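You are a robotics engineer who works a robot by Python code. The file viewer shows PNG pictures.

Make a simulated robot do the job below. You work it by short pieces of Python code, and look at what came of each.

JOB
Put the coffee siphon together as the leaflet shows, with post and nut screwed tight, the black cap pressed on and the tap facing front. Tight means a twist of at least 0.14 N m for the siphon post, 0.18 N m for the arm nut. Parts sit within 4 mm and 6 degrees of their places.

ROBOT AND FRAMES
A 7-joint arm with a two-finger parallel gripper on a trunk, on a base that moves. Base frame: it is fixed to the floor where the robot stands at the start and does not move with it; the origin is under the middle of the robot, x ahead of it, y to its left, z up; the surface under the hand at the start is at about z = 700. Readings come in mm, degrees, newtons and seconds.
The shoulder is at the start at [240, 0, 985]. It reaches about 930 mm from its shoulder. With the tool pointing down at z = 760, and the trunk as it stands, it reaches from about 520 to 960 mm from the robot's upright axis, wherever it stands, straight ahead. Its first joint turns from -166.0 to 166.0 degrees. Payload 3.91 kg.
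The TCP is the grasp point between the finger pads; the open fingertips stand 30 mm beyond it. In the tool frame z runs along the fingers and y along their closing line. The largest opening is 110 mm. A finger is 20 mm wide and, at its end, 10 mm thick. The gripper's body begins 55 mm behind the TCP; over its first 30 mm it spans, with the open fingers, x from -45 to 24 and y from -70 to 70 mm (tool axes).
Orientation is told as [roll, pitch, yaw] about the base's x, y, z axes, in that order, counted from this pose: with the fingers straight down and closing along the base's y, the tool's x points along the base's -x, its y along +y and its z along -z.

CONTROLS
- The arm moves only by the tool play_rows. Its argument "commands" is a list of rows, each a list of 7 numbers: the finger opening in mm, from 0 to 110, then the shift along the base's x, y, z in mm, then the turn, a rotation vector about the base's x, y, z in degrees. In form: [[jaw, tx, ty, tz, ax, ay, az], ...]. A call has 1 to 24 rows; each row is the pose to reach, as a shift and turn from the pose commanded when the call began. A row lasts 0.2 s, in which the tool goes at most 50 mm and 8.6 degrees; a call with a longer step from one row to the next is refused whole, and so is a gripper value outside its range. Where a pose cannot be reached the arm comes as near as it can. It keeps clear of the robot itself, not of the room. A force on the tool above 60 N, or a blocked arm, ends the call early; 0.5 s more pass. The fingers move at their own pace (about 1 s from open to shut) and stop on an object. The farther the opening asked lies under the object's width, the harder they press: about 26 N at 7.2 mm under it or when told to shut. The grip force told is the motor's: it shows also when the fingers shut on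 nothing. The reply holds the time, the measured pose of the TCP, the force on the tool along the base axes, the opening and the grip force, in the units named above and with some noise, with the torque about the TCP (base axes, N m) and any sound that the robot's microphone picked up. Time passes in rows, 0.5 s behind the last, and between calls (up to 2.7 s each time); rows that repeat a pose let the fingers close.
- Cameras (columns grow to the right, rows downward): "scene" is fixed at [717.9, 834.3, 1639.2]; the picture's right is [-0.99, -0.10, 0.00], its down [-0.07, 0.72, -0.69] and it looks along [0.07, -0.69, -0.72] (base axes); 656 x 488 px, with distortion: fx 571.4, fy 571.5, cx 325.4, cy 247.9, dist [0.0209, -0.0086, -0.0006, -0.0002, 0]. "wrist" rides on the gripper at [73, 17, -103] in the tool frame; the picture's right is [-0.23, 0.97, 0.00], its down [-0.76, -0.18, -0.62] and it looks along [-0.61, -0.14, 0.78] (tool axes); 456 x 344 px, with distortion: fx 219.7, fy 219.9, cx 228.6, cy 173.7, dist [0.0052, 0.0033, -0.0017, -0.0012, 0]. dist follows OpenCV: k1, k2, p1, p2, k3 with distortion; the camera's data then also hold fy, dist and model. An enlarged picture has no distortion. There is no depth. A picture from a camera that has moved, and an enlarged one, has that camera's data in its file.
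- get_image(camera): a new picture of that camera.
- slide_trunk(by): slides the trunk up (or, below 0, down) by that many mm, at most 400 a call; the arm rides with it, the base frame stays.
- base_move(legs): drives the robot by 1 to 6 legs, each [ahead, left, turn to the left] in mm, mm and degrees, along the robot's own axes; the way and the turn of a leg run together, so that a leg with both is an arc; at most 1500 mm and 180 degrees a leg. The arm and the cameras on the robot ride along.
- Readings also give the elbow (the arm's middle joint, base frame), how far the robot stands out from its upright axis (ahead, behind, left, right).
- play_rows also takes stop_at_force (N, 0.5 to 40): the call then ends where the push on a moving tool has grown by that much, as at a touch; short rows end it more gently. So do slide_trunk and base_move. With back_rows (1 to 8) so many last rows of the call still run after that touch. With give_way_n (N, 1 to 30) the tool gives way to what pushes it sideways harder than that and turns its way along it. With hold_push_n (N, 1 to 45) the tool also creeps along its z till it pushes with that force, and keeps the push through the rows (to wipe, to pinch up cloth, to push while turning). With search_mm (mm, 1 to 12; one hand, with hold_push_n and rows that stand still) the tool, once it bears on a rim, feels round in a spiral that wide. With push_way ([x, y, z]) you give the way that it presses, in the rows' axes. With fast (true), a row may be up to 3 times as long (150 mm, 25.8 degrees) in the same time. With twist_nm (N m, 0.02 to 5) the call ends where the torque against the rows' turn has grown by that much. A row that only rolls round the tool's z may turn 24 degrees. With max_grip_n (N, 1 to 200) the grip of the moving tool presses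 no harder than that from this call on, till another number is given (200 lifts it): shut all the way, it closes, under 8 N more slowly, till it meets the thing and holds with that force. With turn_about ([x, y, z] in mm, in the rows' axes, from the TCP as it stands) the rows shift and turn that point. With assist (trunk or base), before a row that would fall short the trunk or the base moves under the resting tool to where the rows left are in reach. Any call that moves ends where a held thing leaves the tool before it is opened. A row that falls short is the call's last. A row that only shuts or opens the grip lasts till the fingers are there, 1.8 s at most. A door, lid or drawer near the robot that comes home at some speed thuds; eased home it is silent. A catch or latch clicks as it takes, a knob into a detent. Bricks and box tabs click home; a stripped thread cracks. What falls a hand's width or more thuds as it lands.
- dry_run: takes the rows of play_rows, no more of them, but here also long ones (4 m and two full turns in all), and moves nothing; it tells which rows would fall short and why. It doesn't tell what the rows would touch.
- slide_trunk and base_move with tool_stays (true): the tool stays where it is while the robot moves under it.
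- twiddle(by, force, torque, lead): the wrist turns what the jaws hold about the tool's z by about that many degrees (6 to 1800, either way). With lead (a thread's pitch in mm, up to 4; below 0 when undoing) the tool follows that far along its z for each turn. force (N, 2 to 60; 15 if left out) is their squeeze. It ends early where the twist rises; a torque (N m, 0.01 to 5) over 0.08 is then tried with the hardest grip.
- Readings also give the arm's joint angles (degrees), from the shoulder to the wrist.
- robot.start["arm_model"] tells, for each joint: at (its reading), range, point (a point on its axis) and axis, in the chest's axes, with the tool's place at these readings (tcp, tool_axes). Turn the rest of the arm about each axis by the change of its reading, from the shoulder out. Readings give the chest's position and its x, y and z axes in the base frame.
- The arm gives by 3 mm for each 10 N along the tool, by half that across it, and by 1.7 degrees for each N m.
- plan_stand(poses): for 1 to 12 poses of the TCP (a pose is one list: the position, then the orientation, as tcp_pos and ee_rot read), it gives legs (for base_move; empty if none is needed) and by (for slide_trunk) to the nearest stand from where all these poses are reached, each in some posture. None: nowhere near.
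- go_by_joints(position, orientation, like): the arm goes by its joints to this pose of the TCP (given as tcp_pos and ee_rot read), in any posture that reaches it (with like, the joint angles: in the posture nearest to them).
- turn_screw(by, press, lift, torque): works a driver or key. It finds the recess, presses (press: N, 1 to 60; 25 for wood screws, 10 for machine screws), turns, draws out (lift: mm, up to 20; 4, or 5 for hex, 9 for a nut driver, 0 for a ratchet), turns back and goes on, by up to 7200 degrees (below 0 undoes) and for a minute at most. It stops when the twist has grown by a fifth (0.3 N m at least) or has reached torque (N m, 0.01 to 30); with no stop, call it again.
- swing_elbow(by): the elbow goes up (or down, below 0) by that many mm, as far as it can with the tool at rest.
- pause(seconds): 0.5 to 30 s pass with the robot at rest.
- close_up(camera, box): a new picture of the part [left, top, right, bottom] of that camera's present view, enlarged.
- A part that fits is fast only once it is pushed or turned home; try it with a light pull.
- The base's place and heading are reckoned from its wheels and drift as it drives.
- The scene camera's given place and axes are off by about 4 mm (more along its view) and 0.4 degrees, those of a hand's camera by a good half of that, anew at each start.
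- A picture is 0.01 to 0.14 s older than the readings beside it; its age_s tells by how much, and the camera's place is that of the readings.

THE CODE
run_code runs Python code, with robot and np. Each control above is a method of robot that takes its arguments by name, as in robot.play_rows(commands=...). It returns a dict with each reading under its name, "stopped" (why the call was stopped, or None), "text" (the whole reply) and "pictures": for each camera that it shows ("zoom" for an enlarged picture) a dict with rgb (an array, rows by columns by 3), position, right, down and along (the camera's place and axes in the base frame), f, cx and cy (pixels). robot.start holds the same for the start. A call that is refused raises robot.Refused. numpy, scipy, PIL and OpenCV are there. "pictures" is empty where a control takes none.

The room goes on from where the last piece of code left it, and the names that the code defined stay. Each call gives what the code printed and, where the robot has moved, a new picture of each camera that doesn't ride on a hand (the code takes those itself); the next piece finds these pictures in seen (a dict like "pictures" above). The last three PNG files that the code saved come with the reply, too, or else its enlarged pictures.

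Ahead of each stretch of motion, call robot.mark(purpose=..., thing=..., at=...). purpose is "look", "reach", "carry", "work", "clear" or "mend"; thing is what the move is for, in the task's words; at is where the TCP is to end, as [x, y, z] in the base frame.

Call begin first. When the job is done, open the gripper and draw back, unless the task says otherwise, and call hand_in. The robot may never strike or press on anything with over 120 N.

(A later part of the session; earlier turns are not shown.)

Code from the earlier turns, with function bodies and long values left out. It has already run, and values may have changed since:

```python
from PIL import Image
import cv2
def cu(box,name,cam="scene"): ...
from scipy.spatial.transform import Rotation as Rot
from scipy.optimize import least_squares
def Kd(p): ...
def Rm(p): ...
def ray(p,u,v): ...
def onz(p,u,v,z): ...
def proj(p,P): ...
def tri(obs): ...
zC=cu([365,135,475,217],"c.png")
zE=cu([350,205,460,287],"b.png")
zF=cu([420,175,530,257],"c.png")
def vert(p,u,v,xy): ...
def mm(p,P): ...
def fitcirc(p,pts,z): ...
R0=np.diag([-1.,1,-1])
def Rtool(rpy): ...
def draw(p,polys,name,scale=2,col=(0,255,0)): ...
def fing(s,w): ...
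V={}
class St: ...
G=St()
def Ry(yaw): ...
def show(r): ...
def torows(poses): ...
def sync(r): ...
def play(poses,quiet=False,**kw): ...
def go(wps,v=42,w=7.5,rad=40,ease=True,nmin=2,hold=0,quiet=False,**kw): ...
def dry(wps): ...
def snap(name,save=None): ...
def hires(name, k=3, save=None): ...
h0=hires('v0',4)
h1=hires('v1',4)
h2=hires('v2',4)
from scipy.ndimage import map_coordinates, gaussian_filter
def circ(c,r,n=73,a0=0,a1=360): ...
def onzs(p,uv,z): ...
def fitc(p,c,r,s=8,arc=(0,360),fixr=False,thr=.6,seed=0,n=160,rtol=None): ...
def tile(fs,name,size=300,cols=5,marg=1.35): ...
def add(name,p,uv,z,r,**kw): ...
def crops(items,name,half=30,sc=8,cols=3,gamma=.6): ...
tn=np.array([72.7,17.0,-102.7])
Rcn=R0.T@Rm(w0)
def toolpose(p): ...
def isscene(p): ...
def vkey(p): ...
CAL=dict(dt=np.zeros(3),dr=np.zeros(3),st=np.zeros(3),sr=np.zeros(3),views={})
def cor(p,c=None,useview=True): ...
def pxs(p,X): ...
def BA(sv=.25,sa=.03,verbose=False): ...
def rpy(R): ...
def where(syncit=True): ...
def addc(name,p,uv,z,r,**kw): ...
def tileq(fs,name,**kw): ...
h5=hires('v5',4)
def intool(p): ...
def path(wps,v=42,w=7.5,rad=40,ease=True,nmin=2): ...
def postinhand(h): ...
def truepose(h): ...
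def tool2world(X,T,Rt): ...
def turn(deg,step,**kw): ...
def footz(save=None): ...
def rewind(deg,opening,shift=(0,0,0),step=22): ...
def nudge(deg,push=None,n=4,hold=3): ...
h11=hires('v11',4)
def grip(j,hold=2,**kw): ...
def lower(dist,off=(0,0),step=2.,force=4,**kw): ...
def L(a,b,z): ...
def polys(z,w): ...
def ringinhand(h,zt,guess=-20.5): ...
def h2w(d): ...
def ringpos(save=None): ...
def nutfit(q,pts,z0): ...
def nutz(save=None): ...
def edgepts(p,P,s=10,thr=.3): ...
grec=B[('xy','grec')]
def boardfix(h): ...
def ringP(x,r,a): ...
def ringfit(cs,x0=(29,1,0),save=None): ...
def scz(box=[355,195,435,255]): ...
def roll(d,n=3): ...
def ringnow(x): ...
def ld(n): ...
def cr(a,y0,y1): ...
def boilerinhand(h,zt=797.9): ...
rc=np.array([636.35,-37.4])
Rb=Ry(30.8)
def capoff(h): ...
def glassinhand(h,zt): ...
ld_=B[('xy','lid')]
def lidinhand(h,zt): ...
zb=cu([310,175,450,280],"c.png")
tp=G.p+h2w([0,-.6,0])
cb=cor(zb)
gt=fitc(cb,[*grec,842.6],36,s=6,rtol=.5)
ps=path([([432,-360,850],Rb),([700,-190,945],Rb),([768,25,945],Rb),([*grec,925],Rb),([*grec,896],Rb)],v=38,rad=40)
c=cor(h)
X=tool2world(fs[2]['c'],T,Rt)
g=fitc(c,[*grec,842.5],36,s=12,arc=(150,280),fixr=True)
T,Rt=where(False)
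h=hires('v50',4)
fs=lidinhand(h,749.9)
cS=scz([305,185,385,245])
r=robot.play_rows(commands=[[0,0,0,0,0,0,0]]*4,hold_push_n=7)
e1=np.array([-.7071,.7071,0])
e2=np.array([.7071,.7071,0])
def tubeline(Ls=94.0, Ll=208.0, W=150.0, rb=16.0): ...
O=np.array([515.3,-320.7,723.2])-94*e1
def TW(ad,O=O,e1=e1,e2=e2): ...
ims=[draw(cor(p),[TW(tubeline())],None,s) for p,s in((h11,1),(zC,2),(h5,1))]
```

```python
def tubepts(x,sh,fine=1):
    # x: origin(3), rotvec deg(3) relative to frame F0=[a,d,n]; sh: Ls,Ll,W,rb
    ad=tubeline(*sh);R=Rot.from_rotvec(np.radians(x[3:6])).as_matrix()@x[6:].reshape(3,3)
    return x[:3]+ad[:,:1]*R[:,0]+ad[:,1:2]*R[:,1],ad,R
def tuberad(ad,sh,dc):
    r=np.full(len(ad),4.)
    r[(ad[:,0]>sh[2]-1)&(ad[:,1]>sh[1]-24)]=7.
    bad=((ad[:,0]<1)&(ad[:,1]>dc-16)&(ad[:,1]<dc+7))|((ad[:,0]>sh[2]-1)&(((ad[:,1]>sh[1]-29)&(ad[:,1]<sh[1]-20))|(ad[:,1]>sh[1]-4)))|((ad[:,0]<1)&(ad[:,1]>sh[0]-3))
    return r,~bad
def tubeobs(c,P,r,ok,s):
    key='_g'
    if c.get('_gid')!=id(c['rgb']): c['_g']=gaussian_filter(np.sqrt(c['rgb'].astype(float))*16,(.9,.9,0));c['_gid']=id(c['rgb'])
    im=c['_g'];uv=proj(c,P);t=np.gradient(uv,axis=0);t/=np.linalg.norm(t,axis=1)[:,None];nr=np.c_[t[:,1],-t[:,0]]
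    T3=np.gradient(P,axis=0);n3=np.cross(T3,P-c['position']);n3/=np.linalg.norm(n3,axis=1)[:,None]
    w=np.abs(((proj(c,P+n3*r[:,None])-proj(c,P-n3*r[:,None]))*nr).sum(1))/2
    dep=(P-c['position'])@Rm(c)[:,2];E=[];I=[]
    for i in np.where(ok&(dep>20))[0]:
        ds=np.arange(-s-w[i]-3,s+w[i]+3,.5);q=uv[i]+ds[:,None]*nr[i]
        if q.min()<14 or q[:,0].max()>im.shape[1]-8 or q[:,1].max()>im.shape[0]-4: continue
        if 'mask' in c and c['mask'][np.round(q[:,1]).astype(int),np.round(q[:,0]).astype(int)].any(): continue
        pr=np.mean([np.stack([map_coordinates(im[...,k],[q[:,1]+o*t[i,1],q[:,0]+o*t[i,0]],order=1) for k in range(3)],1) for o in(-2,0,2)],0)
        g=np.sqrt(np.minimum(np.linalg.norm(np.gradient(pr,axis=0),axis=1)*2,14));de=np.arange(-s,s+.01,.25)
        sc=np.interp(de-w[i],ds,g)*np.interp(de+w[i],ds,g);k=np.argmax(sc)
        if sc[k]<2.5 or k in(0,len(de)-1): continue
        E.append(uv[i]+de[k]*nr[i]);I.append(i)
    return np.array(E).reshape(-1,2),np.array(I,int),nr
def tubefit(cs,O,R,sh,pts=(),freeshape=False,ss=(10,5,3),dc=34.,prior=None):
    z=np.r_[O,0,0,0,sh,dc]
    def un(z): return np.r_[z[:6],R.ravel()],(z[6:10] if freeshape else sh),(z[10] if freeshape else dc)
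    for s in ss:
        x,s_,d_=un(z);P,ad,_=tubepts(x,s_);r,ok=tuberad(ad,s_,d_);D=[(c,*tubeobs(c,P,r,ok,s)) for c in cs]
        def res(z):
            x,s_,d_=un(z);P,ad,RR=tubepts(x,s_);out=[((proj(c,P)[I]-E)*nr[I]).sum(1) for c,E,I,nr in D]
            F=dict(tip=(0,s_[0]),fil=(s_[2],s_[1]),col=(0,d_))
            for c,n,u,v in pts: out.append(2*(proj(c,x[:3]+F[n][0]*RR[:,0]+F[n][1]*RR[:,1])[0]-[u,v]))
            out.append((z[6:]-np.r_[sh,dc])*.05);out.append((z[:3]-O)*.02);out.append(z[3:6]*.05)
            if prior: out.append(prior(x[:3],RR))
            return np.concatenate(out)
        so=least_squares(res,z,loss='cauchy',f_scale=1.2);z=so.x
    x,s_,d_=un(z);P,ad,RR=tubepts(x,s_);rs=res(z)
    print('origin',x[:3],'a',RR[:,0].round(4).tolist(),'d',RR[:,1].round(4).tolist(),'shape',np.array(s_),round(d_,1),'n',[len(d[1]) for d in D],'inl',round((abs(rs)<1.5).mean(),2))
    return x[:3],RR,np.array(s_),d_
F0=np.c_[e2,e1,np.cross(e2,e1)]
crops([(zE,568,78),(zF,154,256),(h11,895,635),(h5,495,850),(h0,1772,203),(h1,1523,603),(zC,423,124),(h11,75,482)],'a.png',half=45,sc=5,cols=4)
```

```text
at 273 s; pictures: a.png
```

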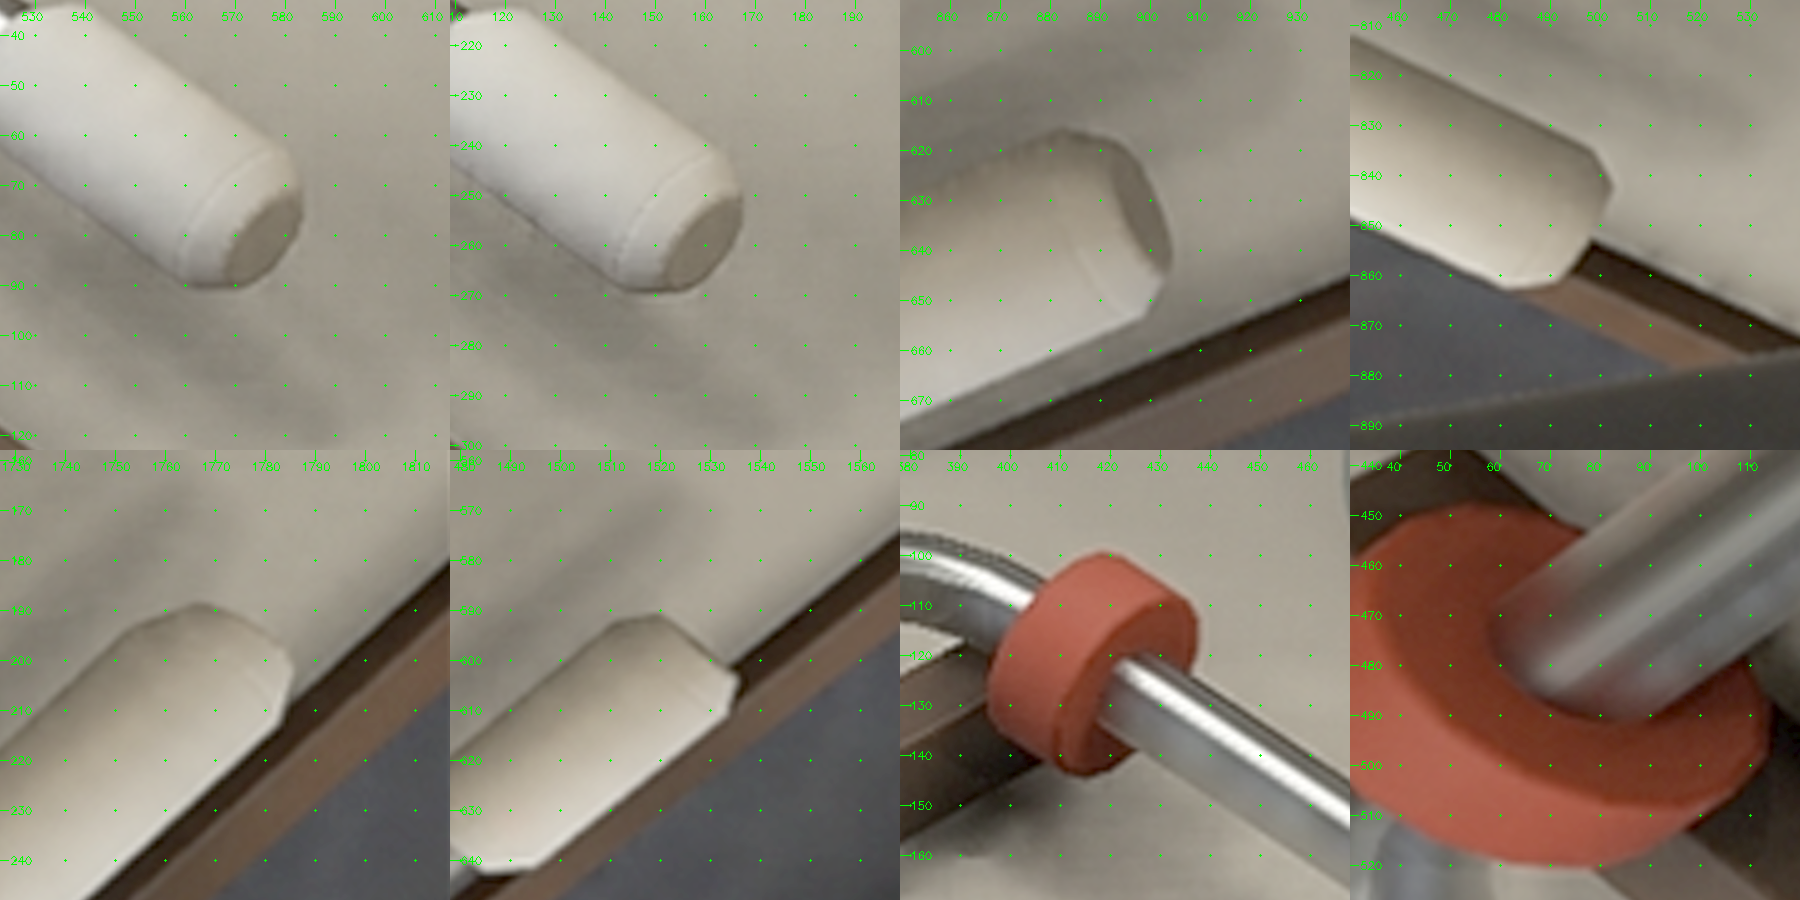

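```python
cs_={k:cor(v) for k,v in dict(zC=zC,zE=zE,zF=zF,h0=h0,h1=h1,h5=h5,h11=h11,h2=h2).items()}
pts=[(cs_['zE'],'fil',575.5,81),(cs_['zF'],'fil',159.5,260.3),(cs_['h11'],'fil',898,632.5),(cs_['h0'],'fil',1778,194.5),(cs_['h1'],'fil',1528,597),
(cs_['zC'],'col',423.3,125.7),(cs_['h11'],'col',75.5,479.5),(cs_['zC'],'tip',528,195),(cs_['h11'],'tip',219,377),(cs_['h5'],'tip',342,411),(cs_['h0'],'tip',1277,250),(cs_['h1'],'tip',1131,630)]
TO,TR_,SH,DC=tubefit(list(cs_.values()),O,F0,(94,210,150,18),pts,freeshape=True)
P,ad,_=tubepts(np.r_[TO,0,0,0,TR_.ravel()],SH);print(P[0],P[-1])
Image.fromarray(draw(cs_['zC'],[P],None,2)).save('b.png')
c=cs_['zC']
for n,uv,z in [('rim corner in',(53,249),711),('rim outer',(30,246),711),('rim far in',(470,14),711),('rim long in',(355,478),711),('block1 a',(122,267),716.7),('block1 b',(133,273),716.7),('block2 a',(302,402),716.7),('block2 b',(313,409),716.7)]:
    X=onz(c,*uv,z);print(n,((X-TO)@TR_)[:2])
```

```text
origin [ 580.53 -385.96  723.39] a [0.7065, 0.7077, -0.0] d [-0.7077, 0.7065, -0.0014] shape [ 92.22 208.52 150.55  20.39] 31.6 n [56, 3, 7, 43, 32, 27, 46, 25] inl 0.9
[ 515.26 -320.81  723.25] [ 539.31 -132.09  723.09]
rim corner in [170.63 -17.75]
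rim outer [176.9  -25.29]
rim far in [-89.4  -22.16]
rim long in [171.73 160.62]
block1 a [160.85  13.73]
block1 b [159.9   19.43]
block2 a [161.48 120.02]
block2 b [160.99 125.72]
at 273 s; pictures: b.png
```

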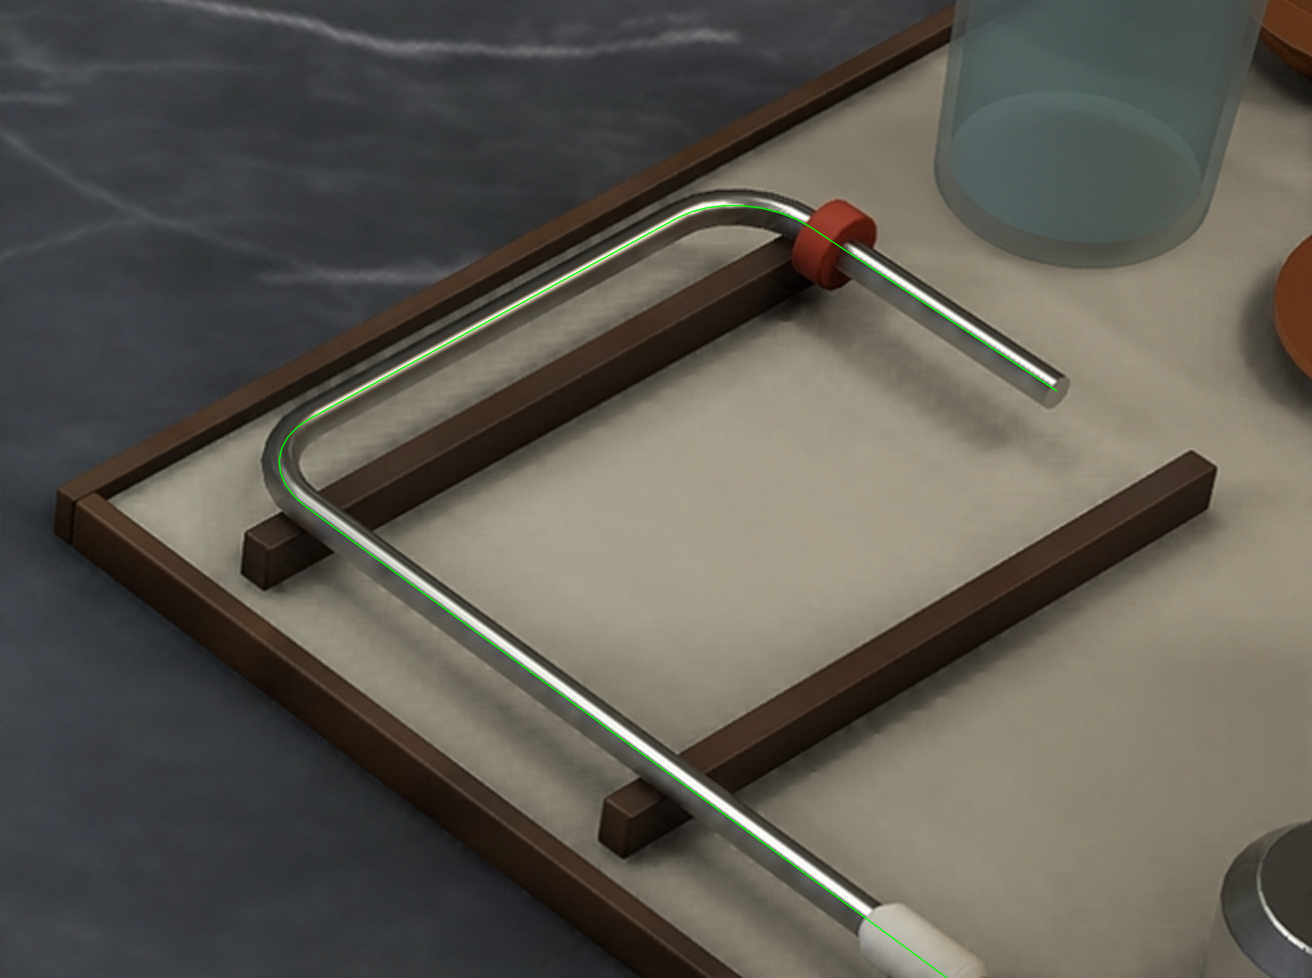

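```python
G.p=np.array([763.9,38.7,877.3]);G.R=Ry(30.95)
SH=np.array([92.2,208.5,150.2,20.3]);DC=31.6
def toolR(RT,al,sgn=1):
    a,d,n=RT.T;al=np.radians(al);z=d*np.sin(al)-n*np.cos(al);x=sgn*a;return np.c_[x,np.cross(z,x),z]
def tubeR(yaw,phi):
    a=np.array([np.cos(np.radians(yaw)),np.sin(np.radians(yaw)),0]);h_=np.array([-a[1],a[0],0]);d=h_*np.cos(np.radians(phi))-np.array([0,0,1.])*np.sin(np.radians(phi));return np.c_[a,d,np.cross(a,d)]
AG=92.;EG=8.5
def tcpfor(g,RT,al,sgn=1): R=toolR(RT,al,sgn);return np.array(g,float)-(30-EG)*R[:,2],R
gp=TO+AG*TR_[:,0];print(gp)
gf=np.r_[rc+AG*np.array([np.cos(np.radians(30.7)),np.sin(np.radians(30.7))]),927.1];print(gf)
for sgn in(1,-1):
  for al in(25,):
    pk=tcpfor(gp,tubeR(45.05,0),al,sgn)
    mid=Rot.from_rotvec([0,0,np.radians(100 if sgn>0 else 0)]).as_matrix()@G.R
    seq=[([764,39,960],G.R),([720,-200,940],mid),(pk[0]-80*pk[1][:,2],pk[1]),pk,(pk[0]+[0,0,60],pk[1]),tcpfor([660,-290,950],tubeR(40,45),al,sgn),tcpfor([700,-230,1060],tubeR(33,90),al,sgn),tcpfor([718,-60,1100],tubeR(30.7,90),al,sgn),tcpfor(gf+[0,0,160],tubeR(30.7,90),al,sgn),tcpfor(gf+[0,0,70],tubeR(30.7,90),al,sgn),tcpfor(gf,tubeR(30.7,90),al,sgn)]
    print(sgn,al,dry(seq))
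```

```text
[ 645.52 -320.84  723.39]
[715.46   9.57 927.1 ]
1 25 every row is in reach
-1 25 every row is in reach
at 273 s; pictures: scene
```

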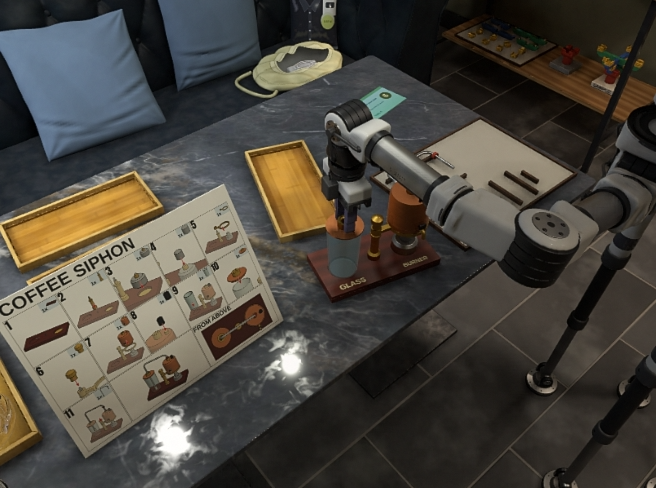

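```python
def simcam(T,R):
    q=dict(h0);RR=R@Rot.from_rotvec(np.radians(CAL['dr'])).as_matrix()@Rcn
    q.update(position=T+R@(tn+CAL['dt']),right=RR[:,0],down=RR[:,1],along=RR[:,2]);return q
ims=[]
for sgn in(1,-1):
  for dz in(160,70):
    RT=tubeR(30.7,90);T_,R_=tcpfor(gf+[0,0,dz],RT,25,sgn);q=simcam(T_,R_);q['rgb']=(V['v5_hi']['rgb']*.6).astype(np.uint8)
    P,ad,_=tubepts(np.r_[gf+[0,0,dz]-AG*RT[:,0],0,0,0,RT.ravel()],SH)
    im=draw(q,[P,circ([764.1,38.8,860.7],15),circ([*rc,895.4],11),circ([*rc,879.4],40)],None,1);ims.append(cv2.resize(im[:1000],None,fx=.45,fy=.45,interpolation=cv2.INTER_AREA))
Image.fromarray(np.vstack([np.hstack(ims[:2]),np.hstack(ims[2:])])).save('a.png')
```

```text
at 273 s; pictures: a.png
```

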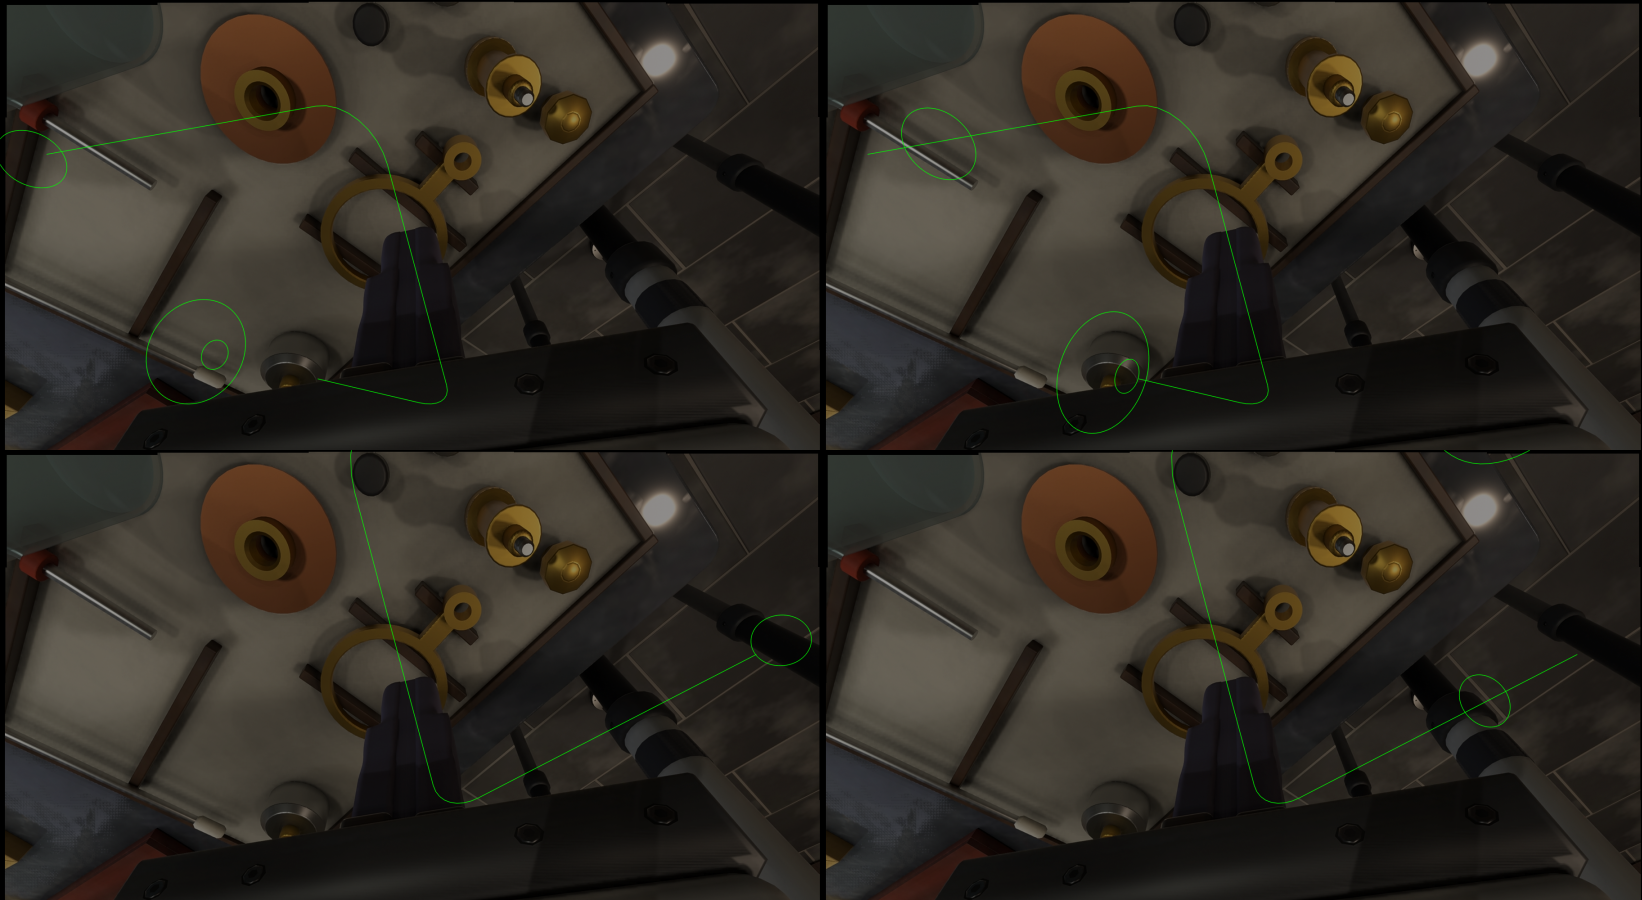

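```python
AG=82.;AL=25.
gp=TO+AG*TR_[:,0];gp[2]=723.3
pk=tcpfor(gp,tubeR(45.05,0),AL,1)
robot.mark(purpose="clear",thing="lid",at=[764,39,940])
r=grip(46,hold=0,quiet=True)
robot.mark(purpose="reach",thing="siphon tube",at=[float(k) for k in pk[0]])
pre=pk[0]-30*pk[1][:,2]
midR=Rot.from_rotvec(np.radians(10)*e2).as_matrix()
wps=[([764,38,950],Ry(58)),([735,-150,945],Ry(140),30),(pk[0]-110*pk[1][:,2],pk[1],16),(pre,pk[1])]
ps=path(wps,v=34,w=8.4,rad=36);print(len(ps))
r=play(ps+[ps[-1]])
T,Rt=where(False)
h=hires('v51',4);c=cor(h)
P,ad,_=tubepts(np.r_[TO,0,0,0,TR_.ravel()],SH)
Image.fromarray(draw(c,[P],None,1)[:1000]).save('a.png')
```

```text
>> ['mean force: [0.06, -0.12, 0.17]', "joints allow a turn about the tool's z of: [60.0, -280.0]"]
27
t 277.2 tcp [732.1, -160.6, 937.0] rot [-1.2, -1.0, 144.6] F [0.6, -0.3, -0.6] M [0.0, -0.02, -0.01] w 16.3 gf 0.0 stopped: None
   j [-30.9, 112.1, 86.9, 93.7, 68.2, 93.0, -28.2] elbow [543.9, 142.9, 1119.4] chest [139.4, -0.9, 983.4] base [0.7, -1.3, -0.1]
   >> ["joints allow a turn about the tool's z of: [200.0, -150.0]"]
t 280.2 tcp [652.0, -344.1, 768.3] rot [-25.1, -0.2, -135.2] F [0.0, -0.7, -0.2] M [-0.02, -0.02, 0.02] w 16.3 gf 0.0 stopped: None
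   j [7.9, 103.0, 113.3, 71.7, 57.6, 94.9, -117.3] elbow [586.4, -81.5, 1050.6] chest [139.4, -0.9, 983.4] base [0.7, -1.3, -0.1]
   >> ["joints allow a turn about the tool's z of: [290.0, -70.0]"]
cam-derived tcp [ 654.13 -344.1   768.16] rpy [ -25.07   -0.07 -135.2 ] | minus cmd [ 0.27 -0.8  -1.81] [ 0.    0.1  -0.25]
at 280 s; pictures: scene, a.png
```

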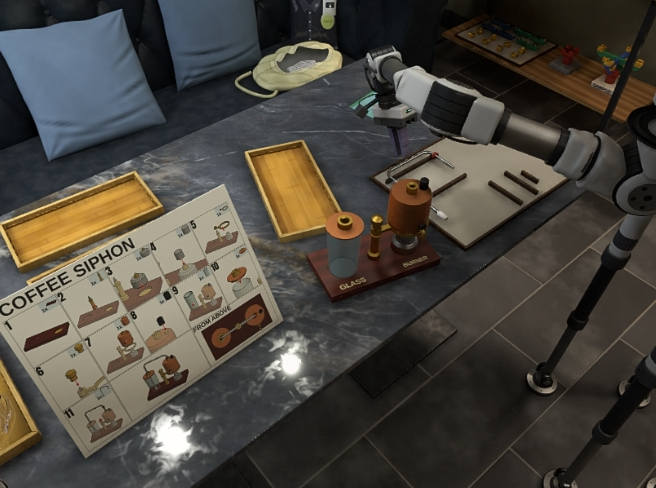

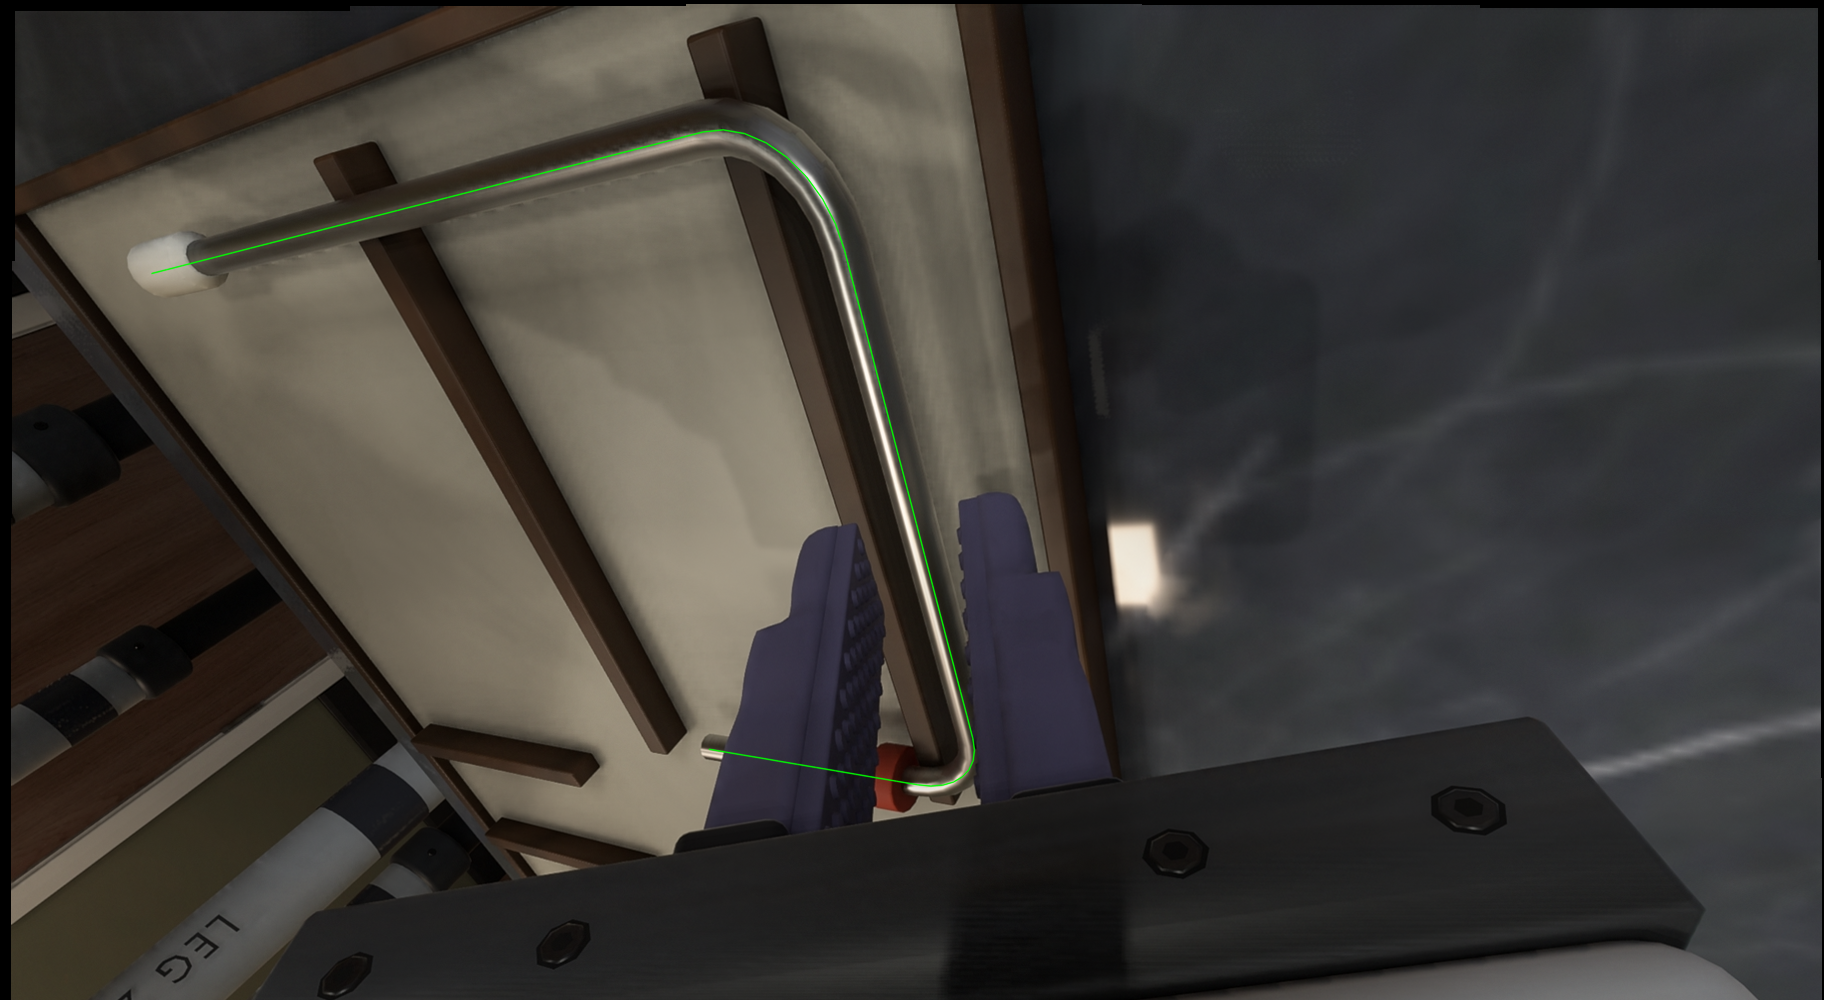

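```python
mask=np.zeros(h['rgb'].shape[:2],np.uint8)
cv2.fillPoly(mask,[np.array([(0,1376),(0,960),(318,905),(670,848),(700,820),(752,625),(800,525),(965,492),(1015,488),(1066,570),(1125,772),(1540,710),(1824,900),(1824,1376)])],1);MASK=mask.astype(bool)
def tubeinhand(h,O0=None,R0_=None,ss=(12,5,3)):
    q=intool(h);q['mask']=MASK
    return tubefit([q],O0,R0_,SH,dc=DC,ss=ss)[:2]
def w2h(X,T,Rt): return R0.T@Rt.T@(np.array(X)-T)
Oh,Rh=tubeinhand(h,w2h(TO,T,Rt),R0.T@Rt.T@TR_)
gh=Oh+AG*Rh[:,0];print('grip point in hand',gh)
def holes(save=None):
    cS=scz([320,170,440,260])
    a=fitc(cS,[764.1,38.8,860.7],15,s=5,rtol=.5);b=fitc(cS,[764.1,38.8,846.6],38,s=5,rtol=.6,arc=(170,370));n=fitc(cS,[*rc,895.4],11,s=5,rtol=.5);m=fitc(cS,[*rc,879.4],40,s=5,rtol=.6)
    for f in(a,b,n,m):print(f['c'],round(f['r'],2),f['n'])
    if save: Image.fromarray(cS['rgb']).save(save)
    return a['c'],n['c']
lidS,neckS=holes('b.png')
tp=G.p+h2w([0,gh[1],gh[2]+21.5]);print(tp-G.p)
r=go([(tp,None)],v=9,hold=1)
T,Rt=where(False)
h=hires('v52',4);Oh,Rh=tubeinhand(h,Oh-[0,gh[1],gh[2]+21.5],Rh);gh=Oh+AG*Rh[:,0];print('grip point in hand',gh)
Image.fromarray(h['rgb'][:1000]).save('a.png')
```

```text
origin [ 81.58  -1.41 -54.7 ] a [-1.0, -0.0049, 0.0025] d [0.0034, -0.9068, -0.4215] shape [ 92.2 208.5 150.2  20.3] 31.6 n [32] inl 0.93
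grip point in hand [ -0.42  -1.82 -54.49]
[764.05  39.89 860.7 ] 15.03 1.0
[764.1   39.78 846.6 ] 38.04 0.99375
[636.94 -37.5  895.4 ] 11.02 0.94375
[637.02 -37.37 879.4 ] 40.0 0.91875
[-11.03  11.01 -29.14]
t 281.4 tcp [642.8, -334.5, 742.4] rot [-24.7, -0.2, -135.1] F [1.7, -2.4, 6.1] M [-0.09, -0.12, -0.03] w 16.5 gf 0.5 stopped: None
   j [6.2, 101.7, 114.4, 75.7, 59.0, 91.5, -118.7] elbow [591.6, -71.1, 1038.8] chest [139.2, -0.9, 983.6] base [0.7, -1.4, -0.1]
   >> ["joints allow a turn about the tool's z of: [290.0, -60.0]"]
cam-derived tcp [ 644.69 -334.63  742.53] rpy [ -24.76   -0.13 -135.18] | minus cmd [ 1.86 -2.34  1.69] [-0.26 -0.07 -0.23]
origin [ 82.91  -1.3  -41.92] a [-0.9986, -0.011, 0.0509] d [-0.004, -0.9581, -0.2864] shape [ 92.2 208.5 150.2  20.3] 31.6 n [25] inl 0.89
grip point in hand [  1.02  -2.21 -37.75]
at 281 s; pictures: scene, b.png, a.png
```

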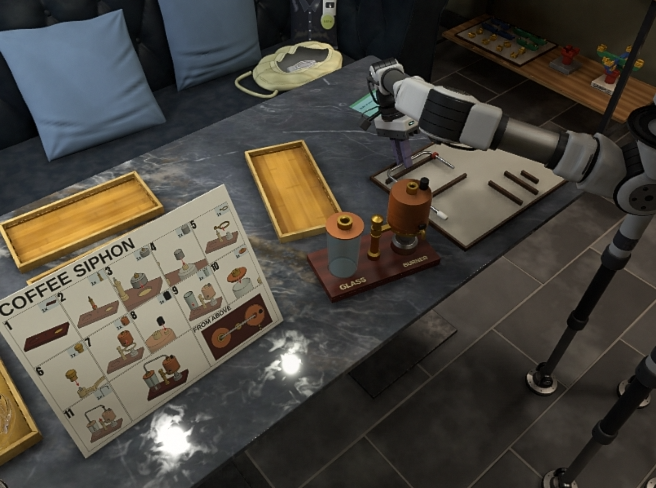

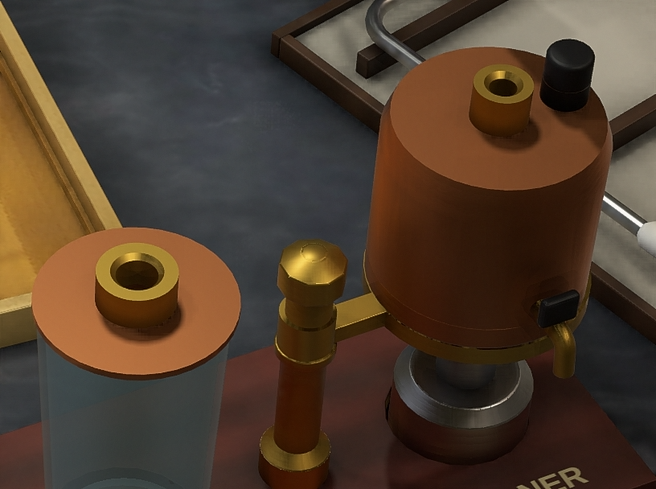

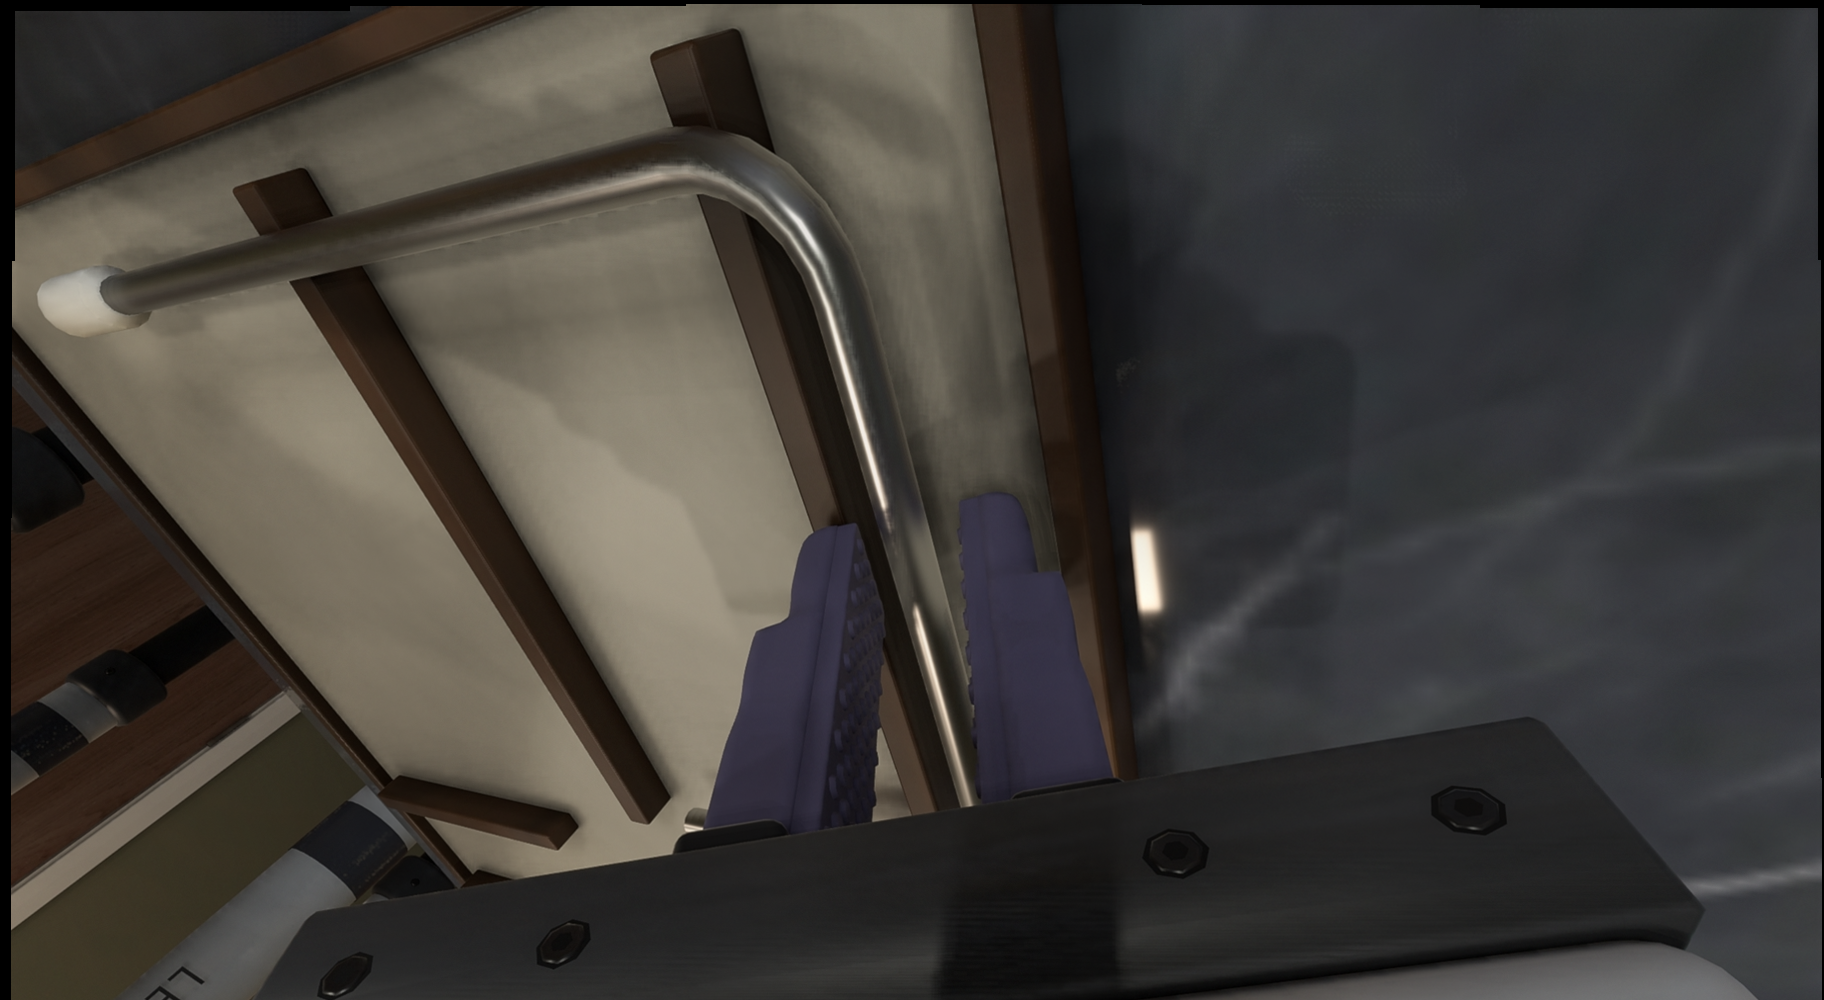

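```python
T,Rt=where(False)
h=hires('v53',4,'w.png')
p=cu([330,60,480,170],'s.png')
Image.fromarray(robot.get_image(camera='scene')['pictures']['scene']['rgb']).save('s0.png')
```

```text
cam-derived tcp [ 644.69 -334.63  742.53] rpy [ -24.76   -0.13 -135.18] | minus cmd [ 1.86 -2.34  1.69] [-0.26 -0.07 -0.23]
at 281 s; pictures: w.png, s.png, s0.png
```

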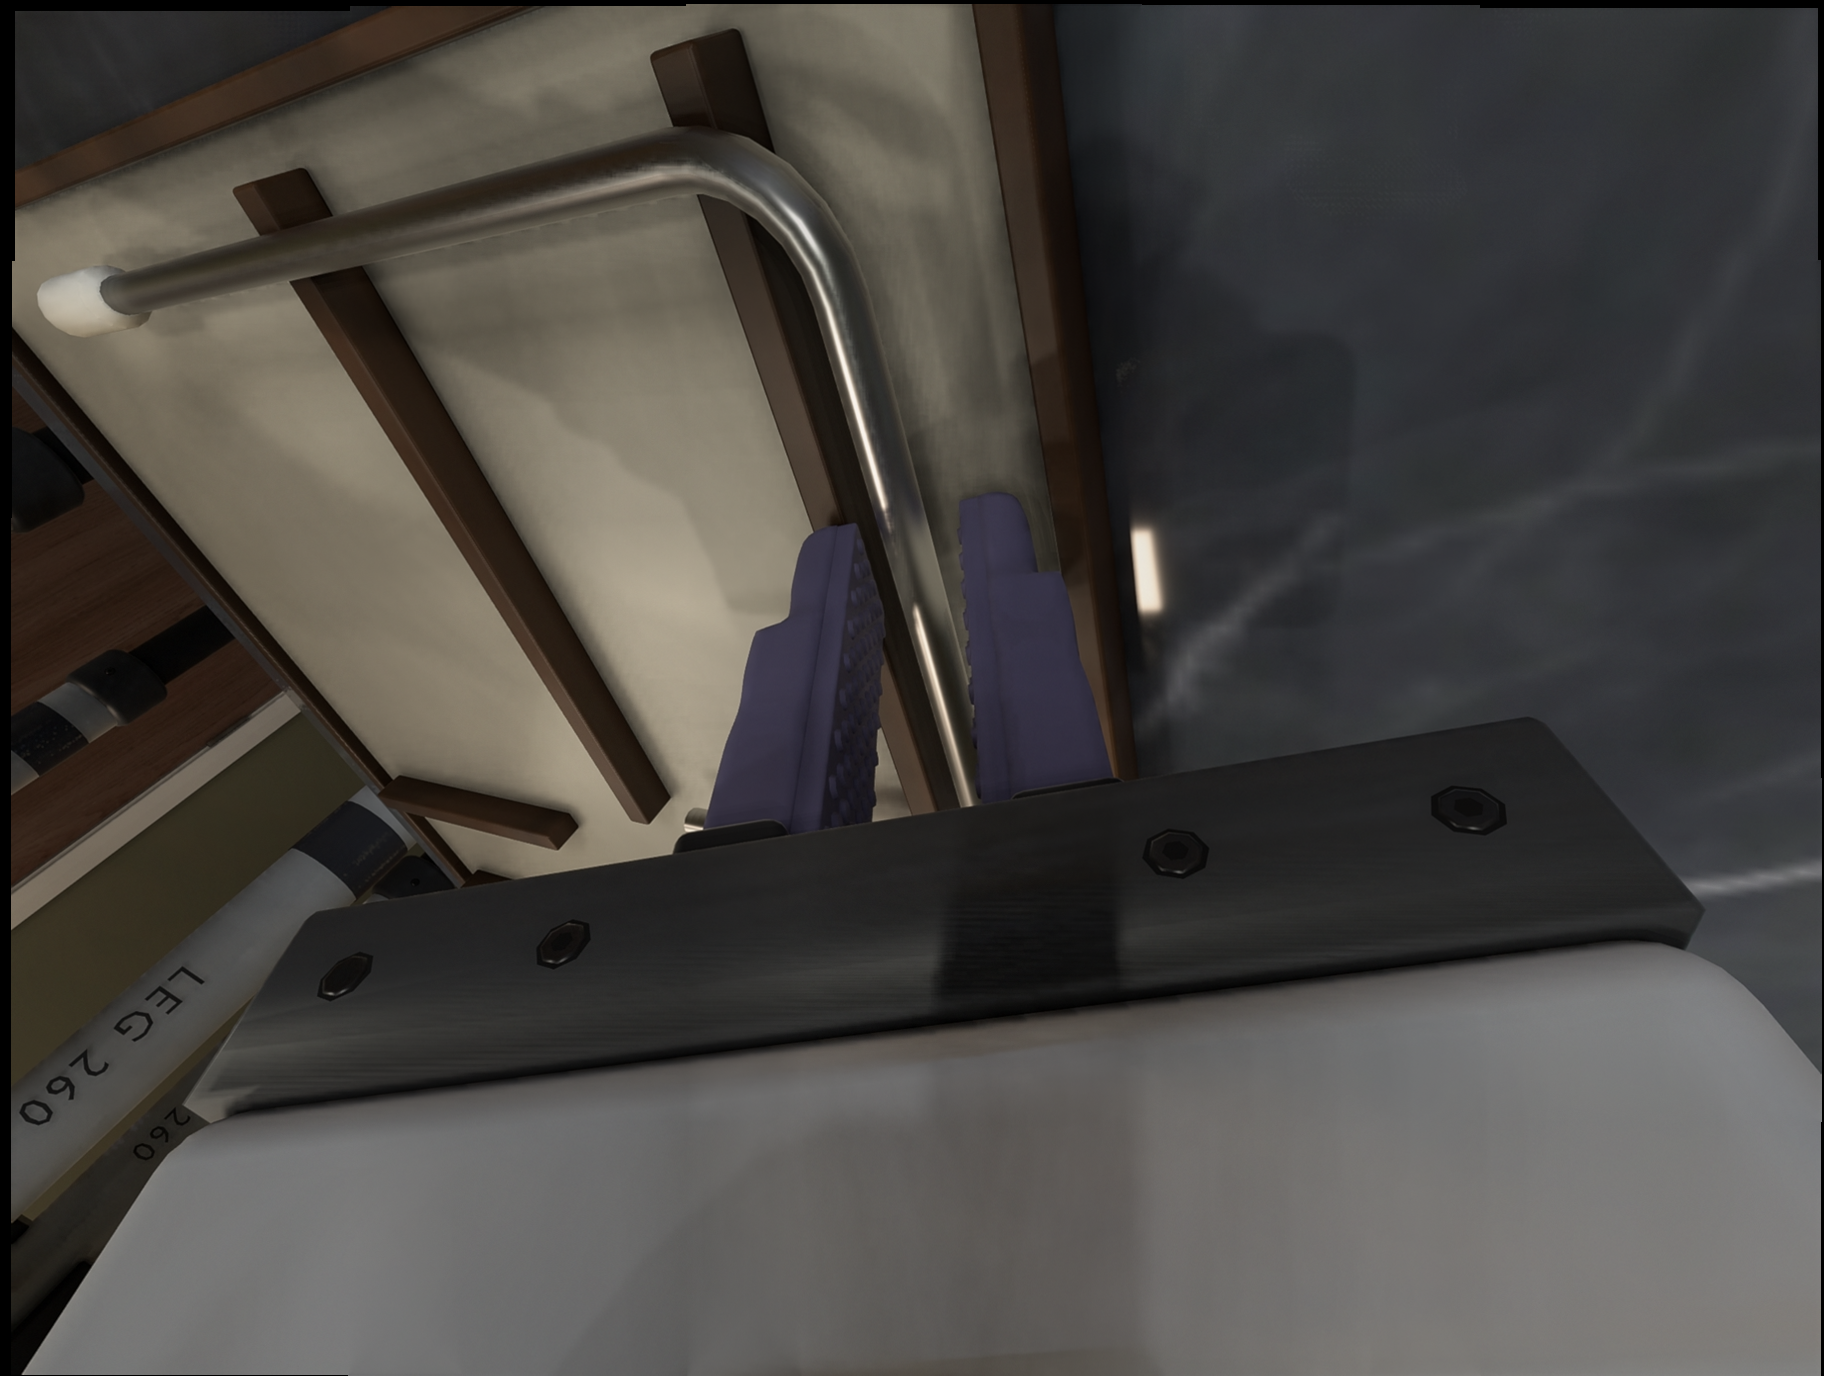

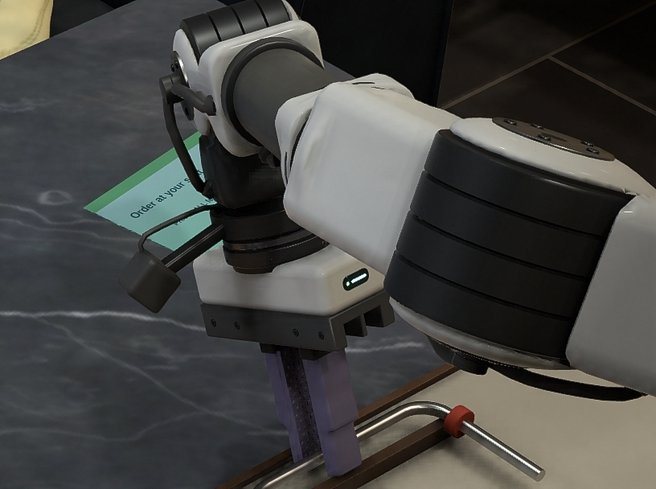

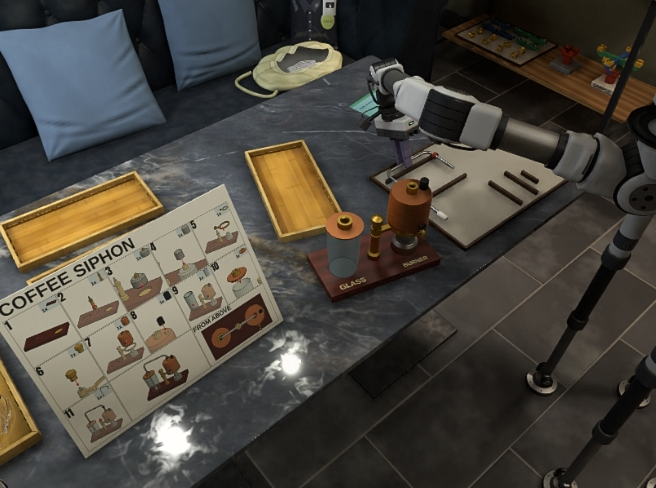

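```python
c=cor(h)
P,ad,_=tubepts(np.r_[TO,0,0,0,TR_.ravel()],SH)
draw(c,[P],'w.png',scale=.6)
for nm,TT in (('cam',T),):
    print('bridge pt in hand',w2h(TO+AG*TR_[:,0],T,Rt))
c['mask']=MASK
def pr(O,R): return np.r_[(O[2]-TO[2])*5,(R[2,:2]-TR_[2,:2])*1000]
O1,R1,_,_=tubefit([c],TO,TR_,SH,dc=DC,ss=(10,5,3),prior=pr)
print('bridge in hand',w2h(O1+AG*R1[:,0],T,Rt))
p=cor(robot.close_up(camera='scene',box=[375,135,465,200])['pictures']['zoom'])
draw(p,[P,[tool2world([0,8,-30],T,Rt)],[tool2world([0,-8,-30],T,Rt)]],'s.png',scale=2)
print(tool2world([0,8,-30],T,Rt),tool2world([0,-8,-30],T,Rt),tool2world([0,18,-30],T,Rt),tool2world([0,-18,-30],T,Rt))
```

```text
bridge pt in hand [ -0.35  -0.29 -21.22]
origin [ 580.17 -386.81  723.36] a [0.7065, 0.7077, -0.0001] d [-0.7077, 0.7065, -0.0015] shape [ 92.2 208.5 150.2  20.3] 31.6 n [33] inl 0.91
bridge in hand [  0.5    0.06 -21.1 ]
[ 640.9  -330.92  711.94] [ 630.67 -320.6   718.64] [ 647.29 -337.37  707.75] [ 624.28 -314.15  722.83]
at 281 s; pictures: w.png, s.png
```

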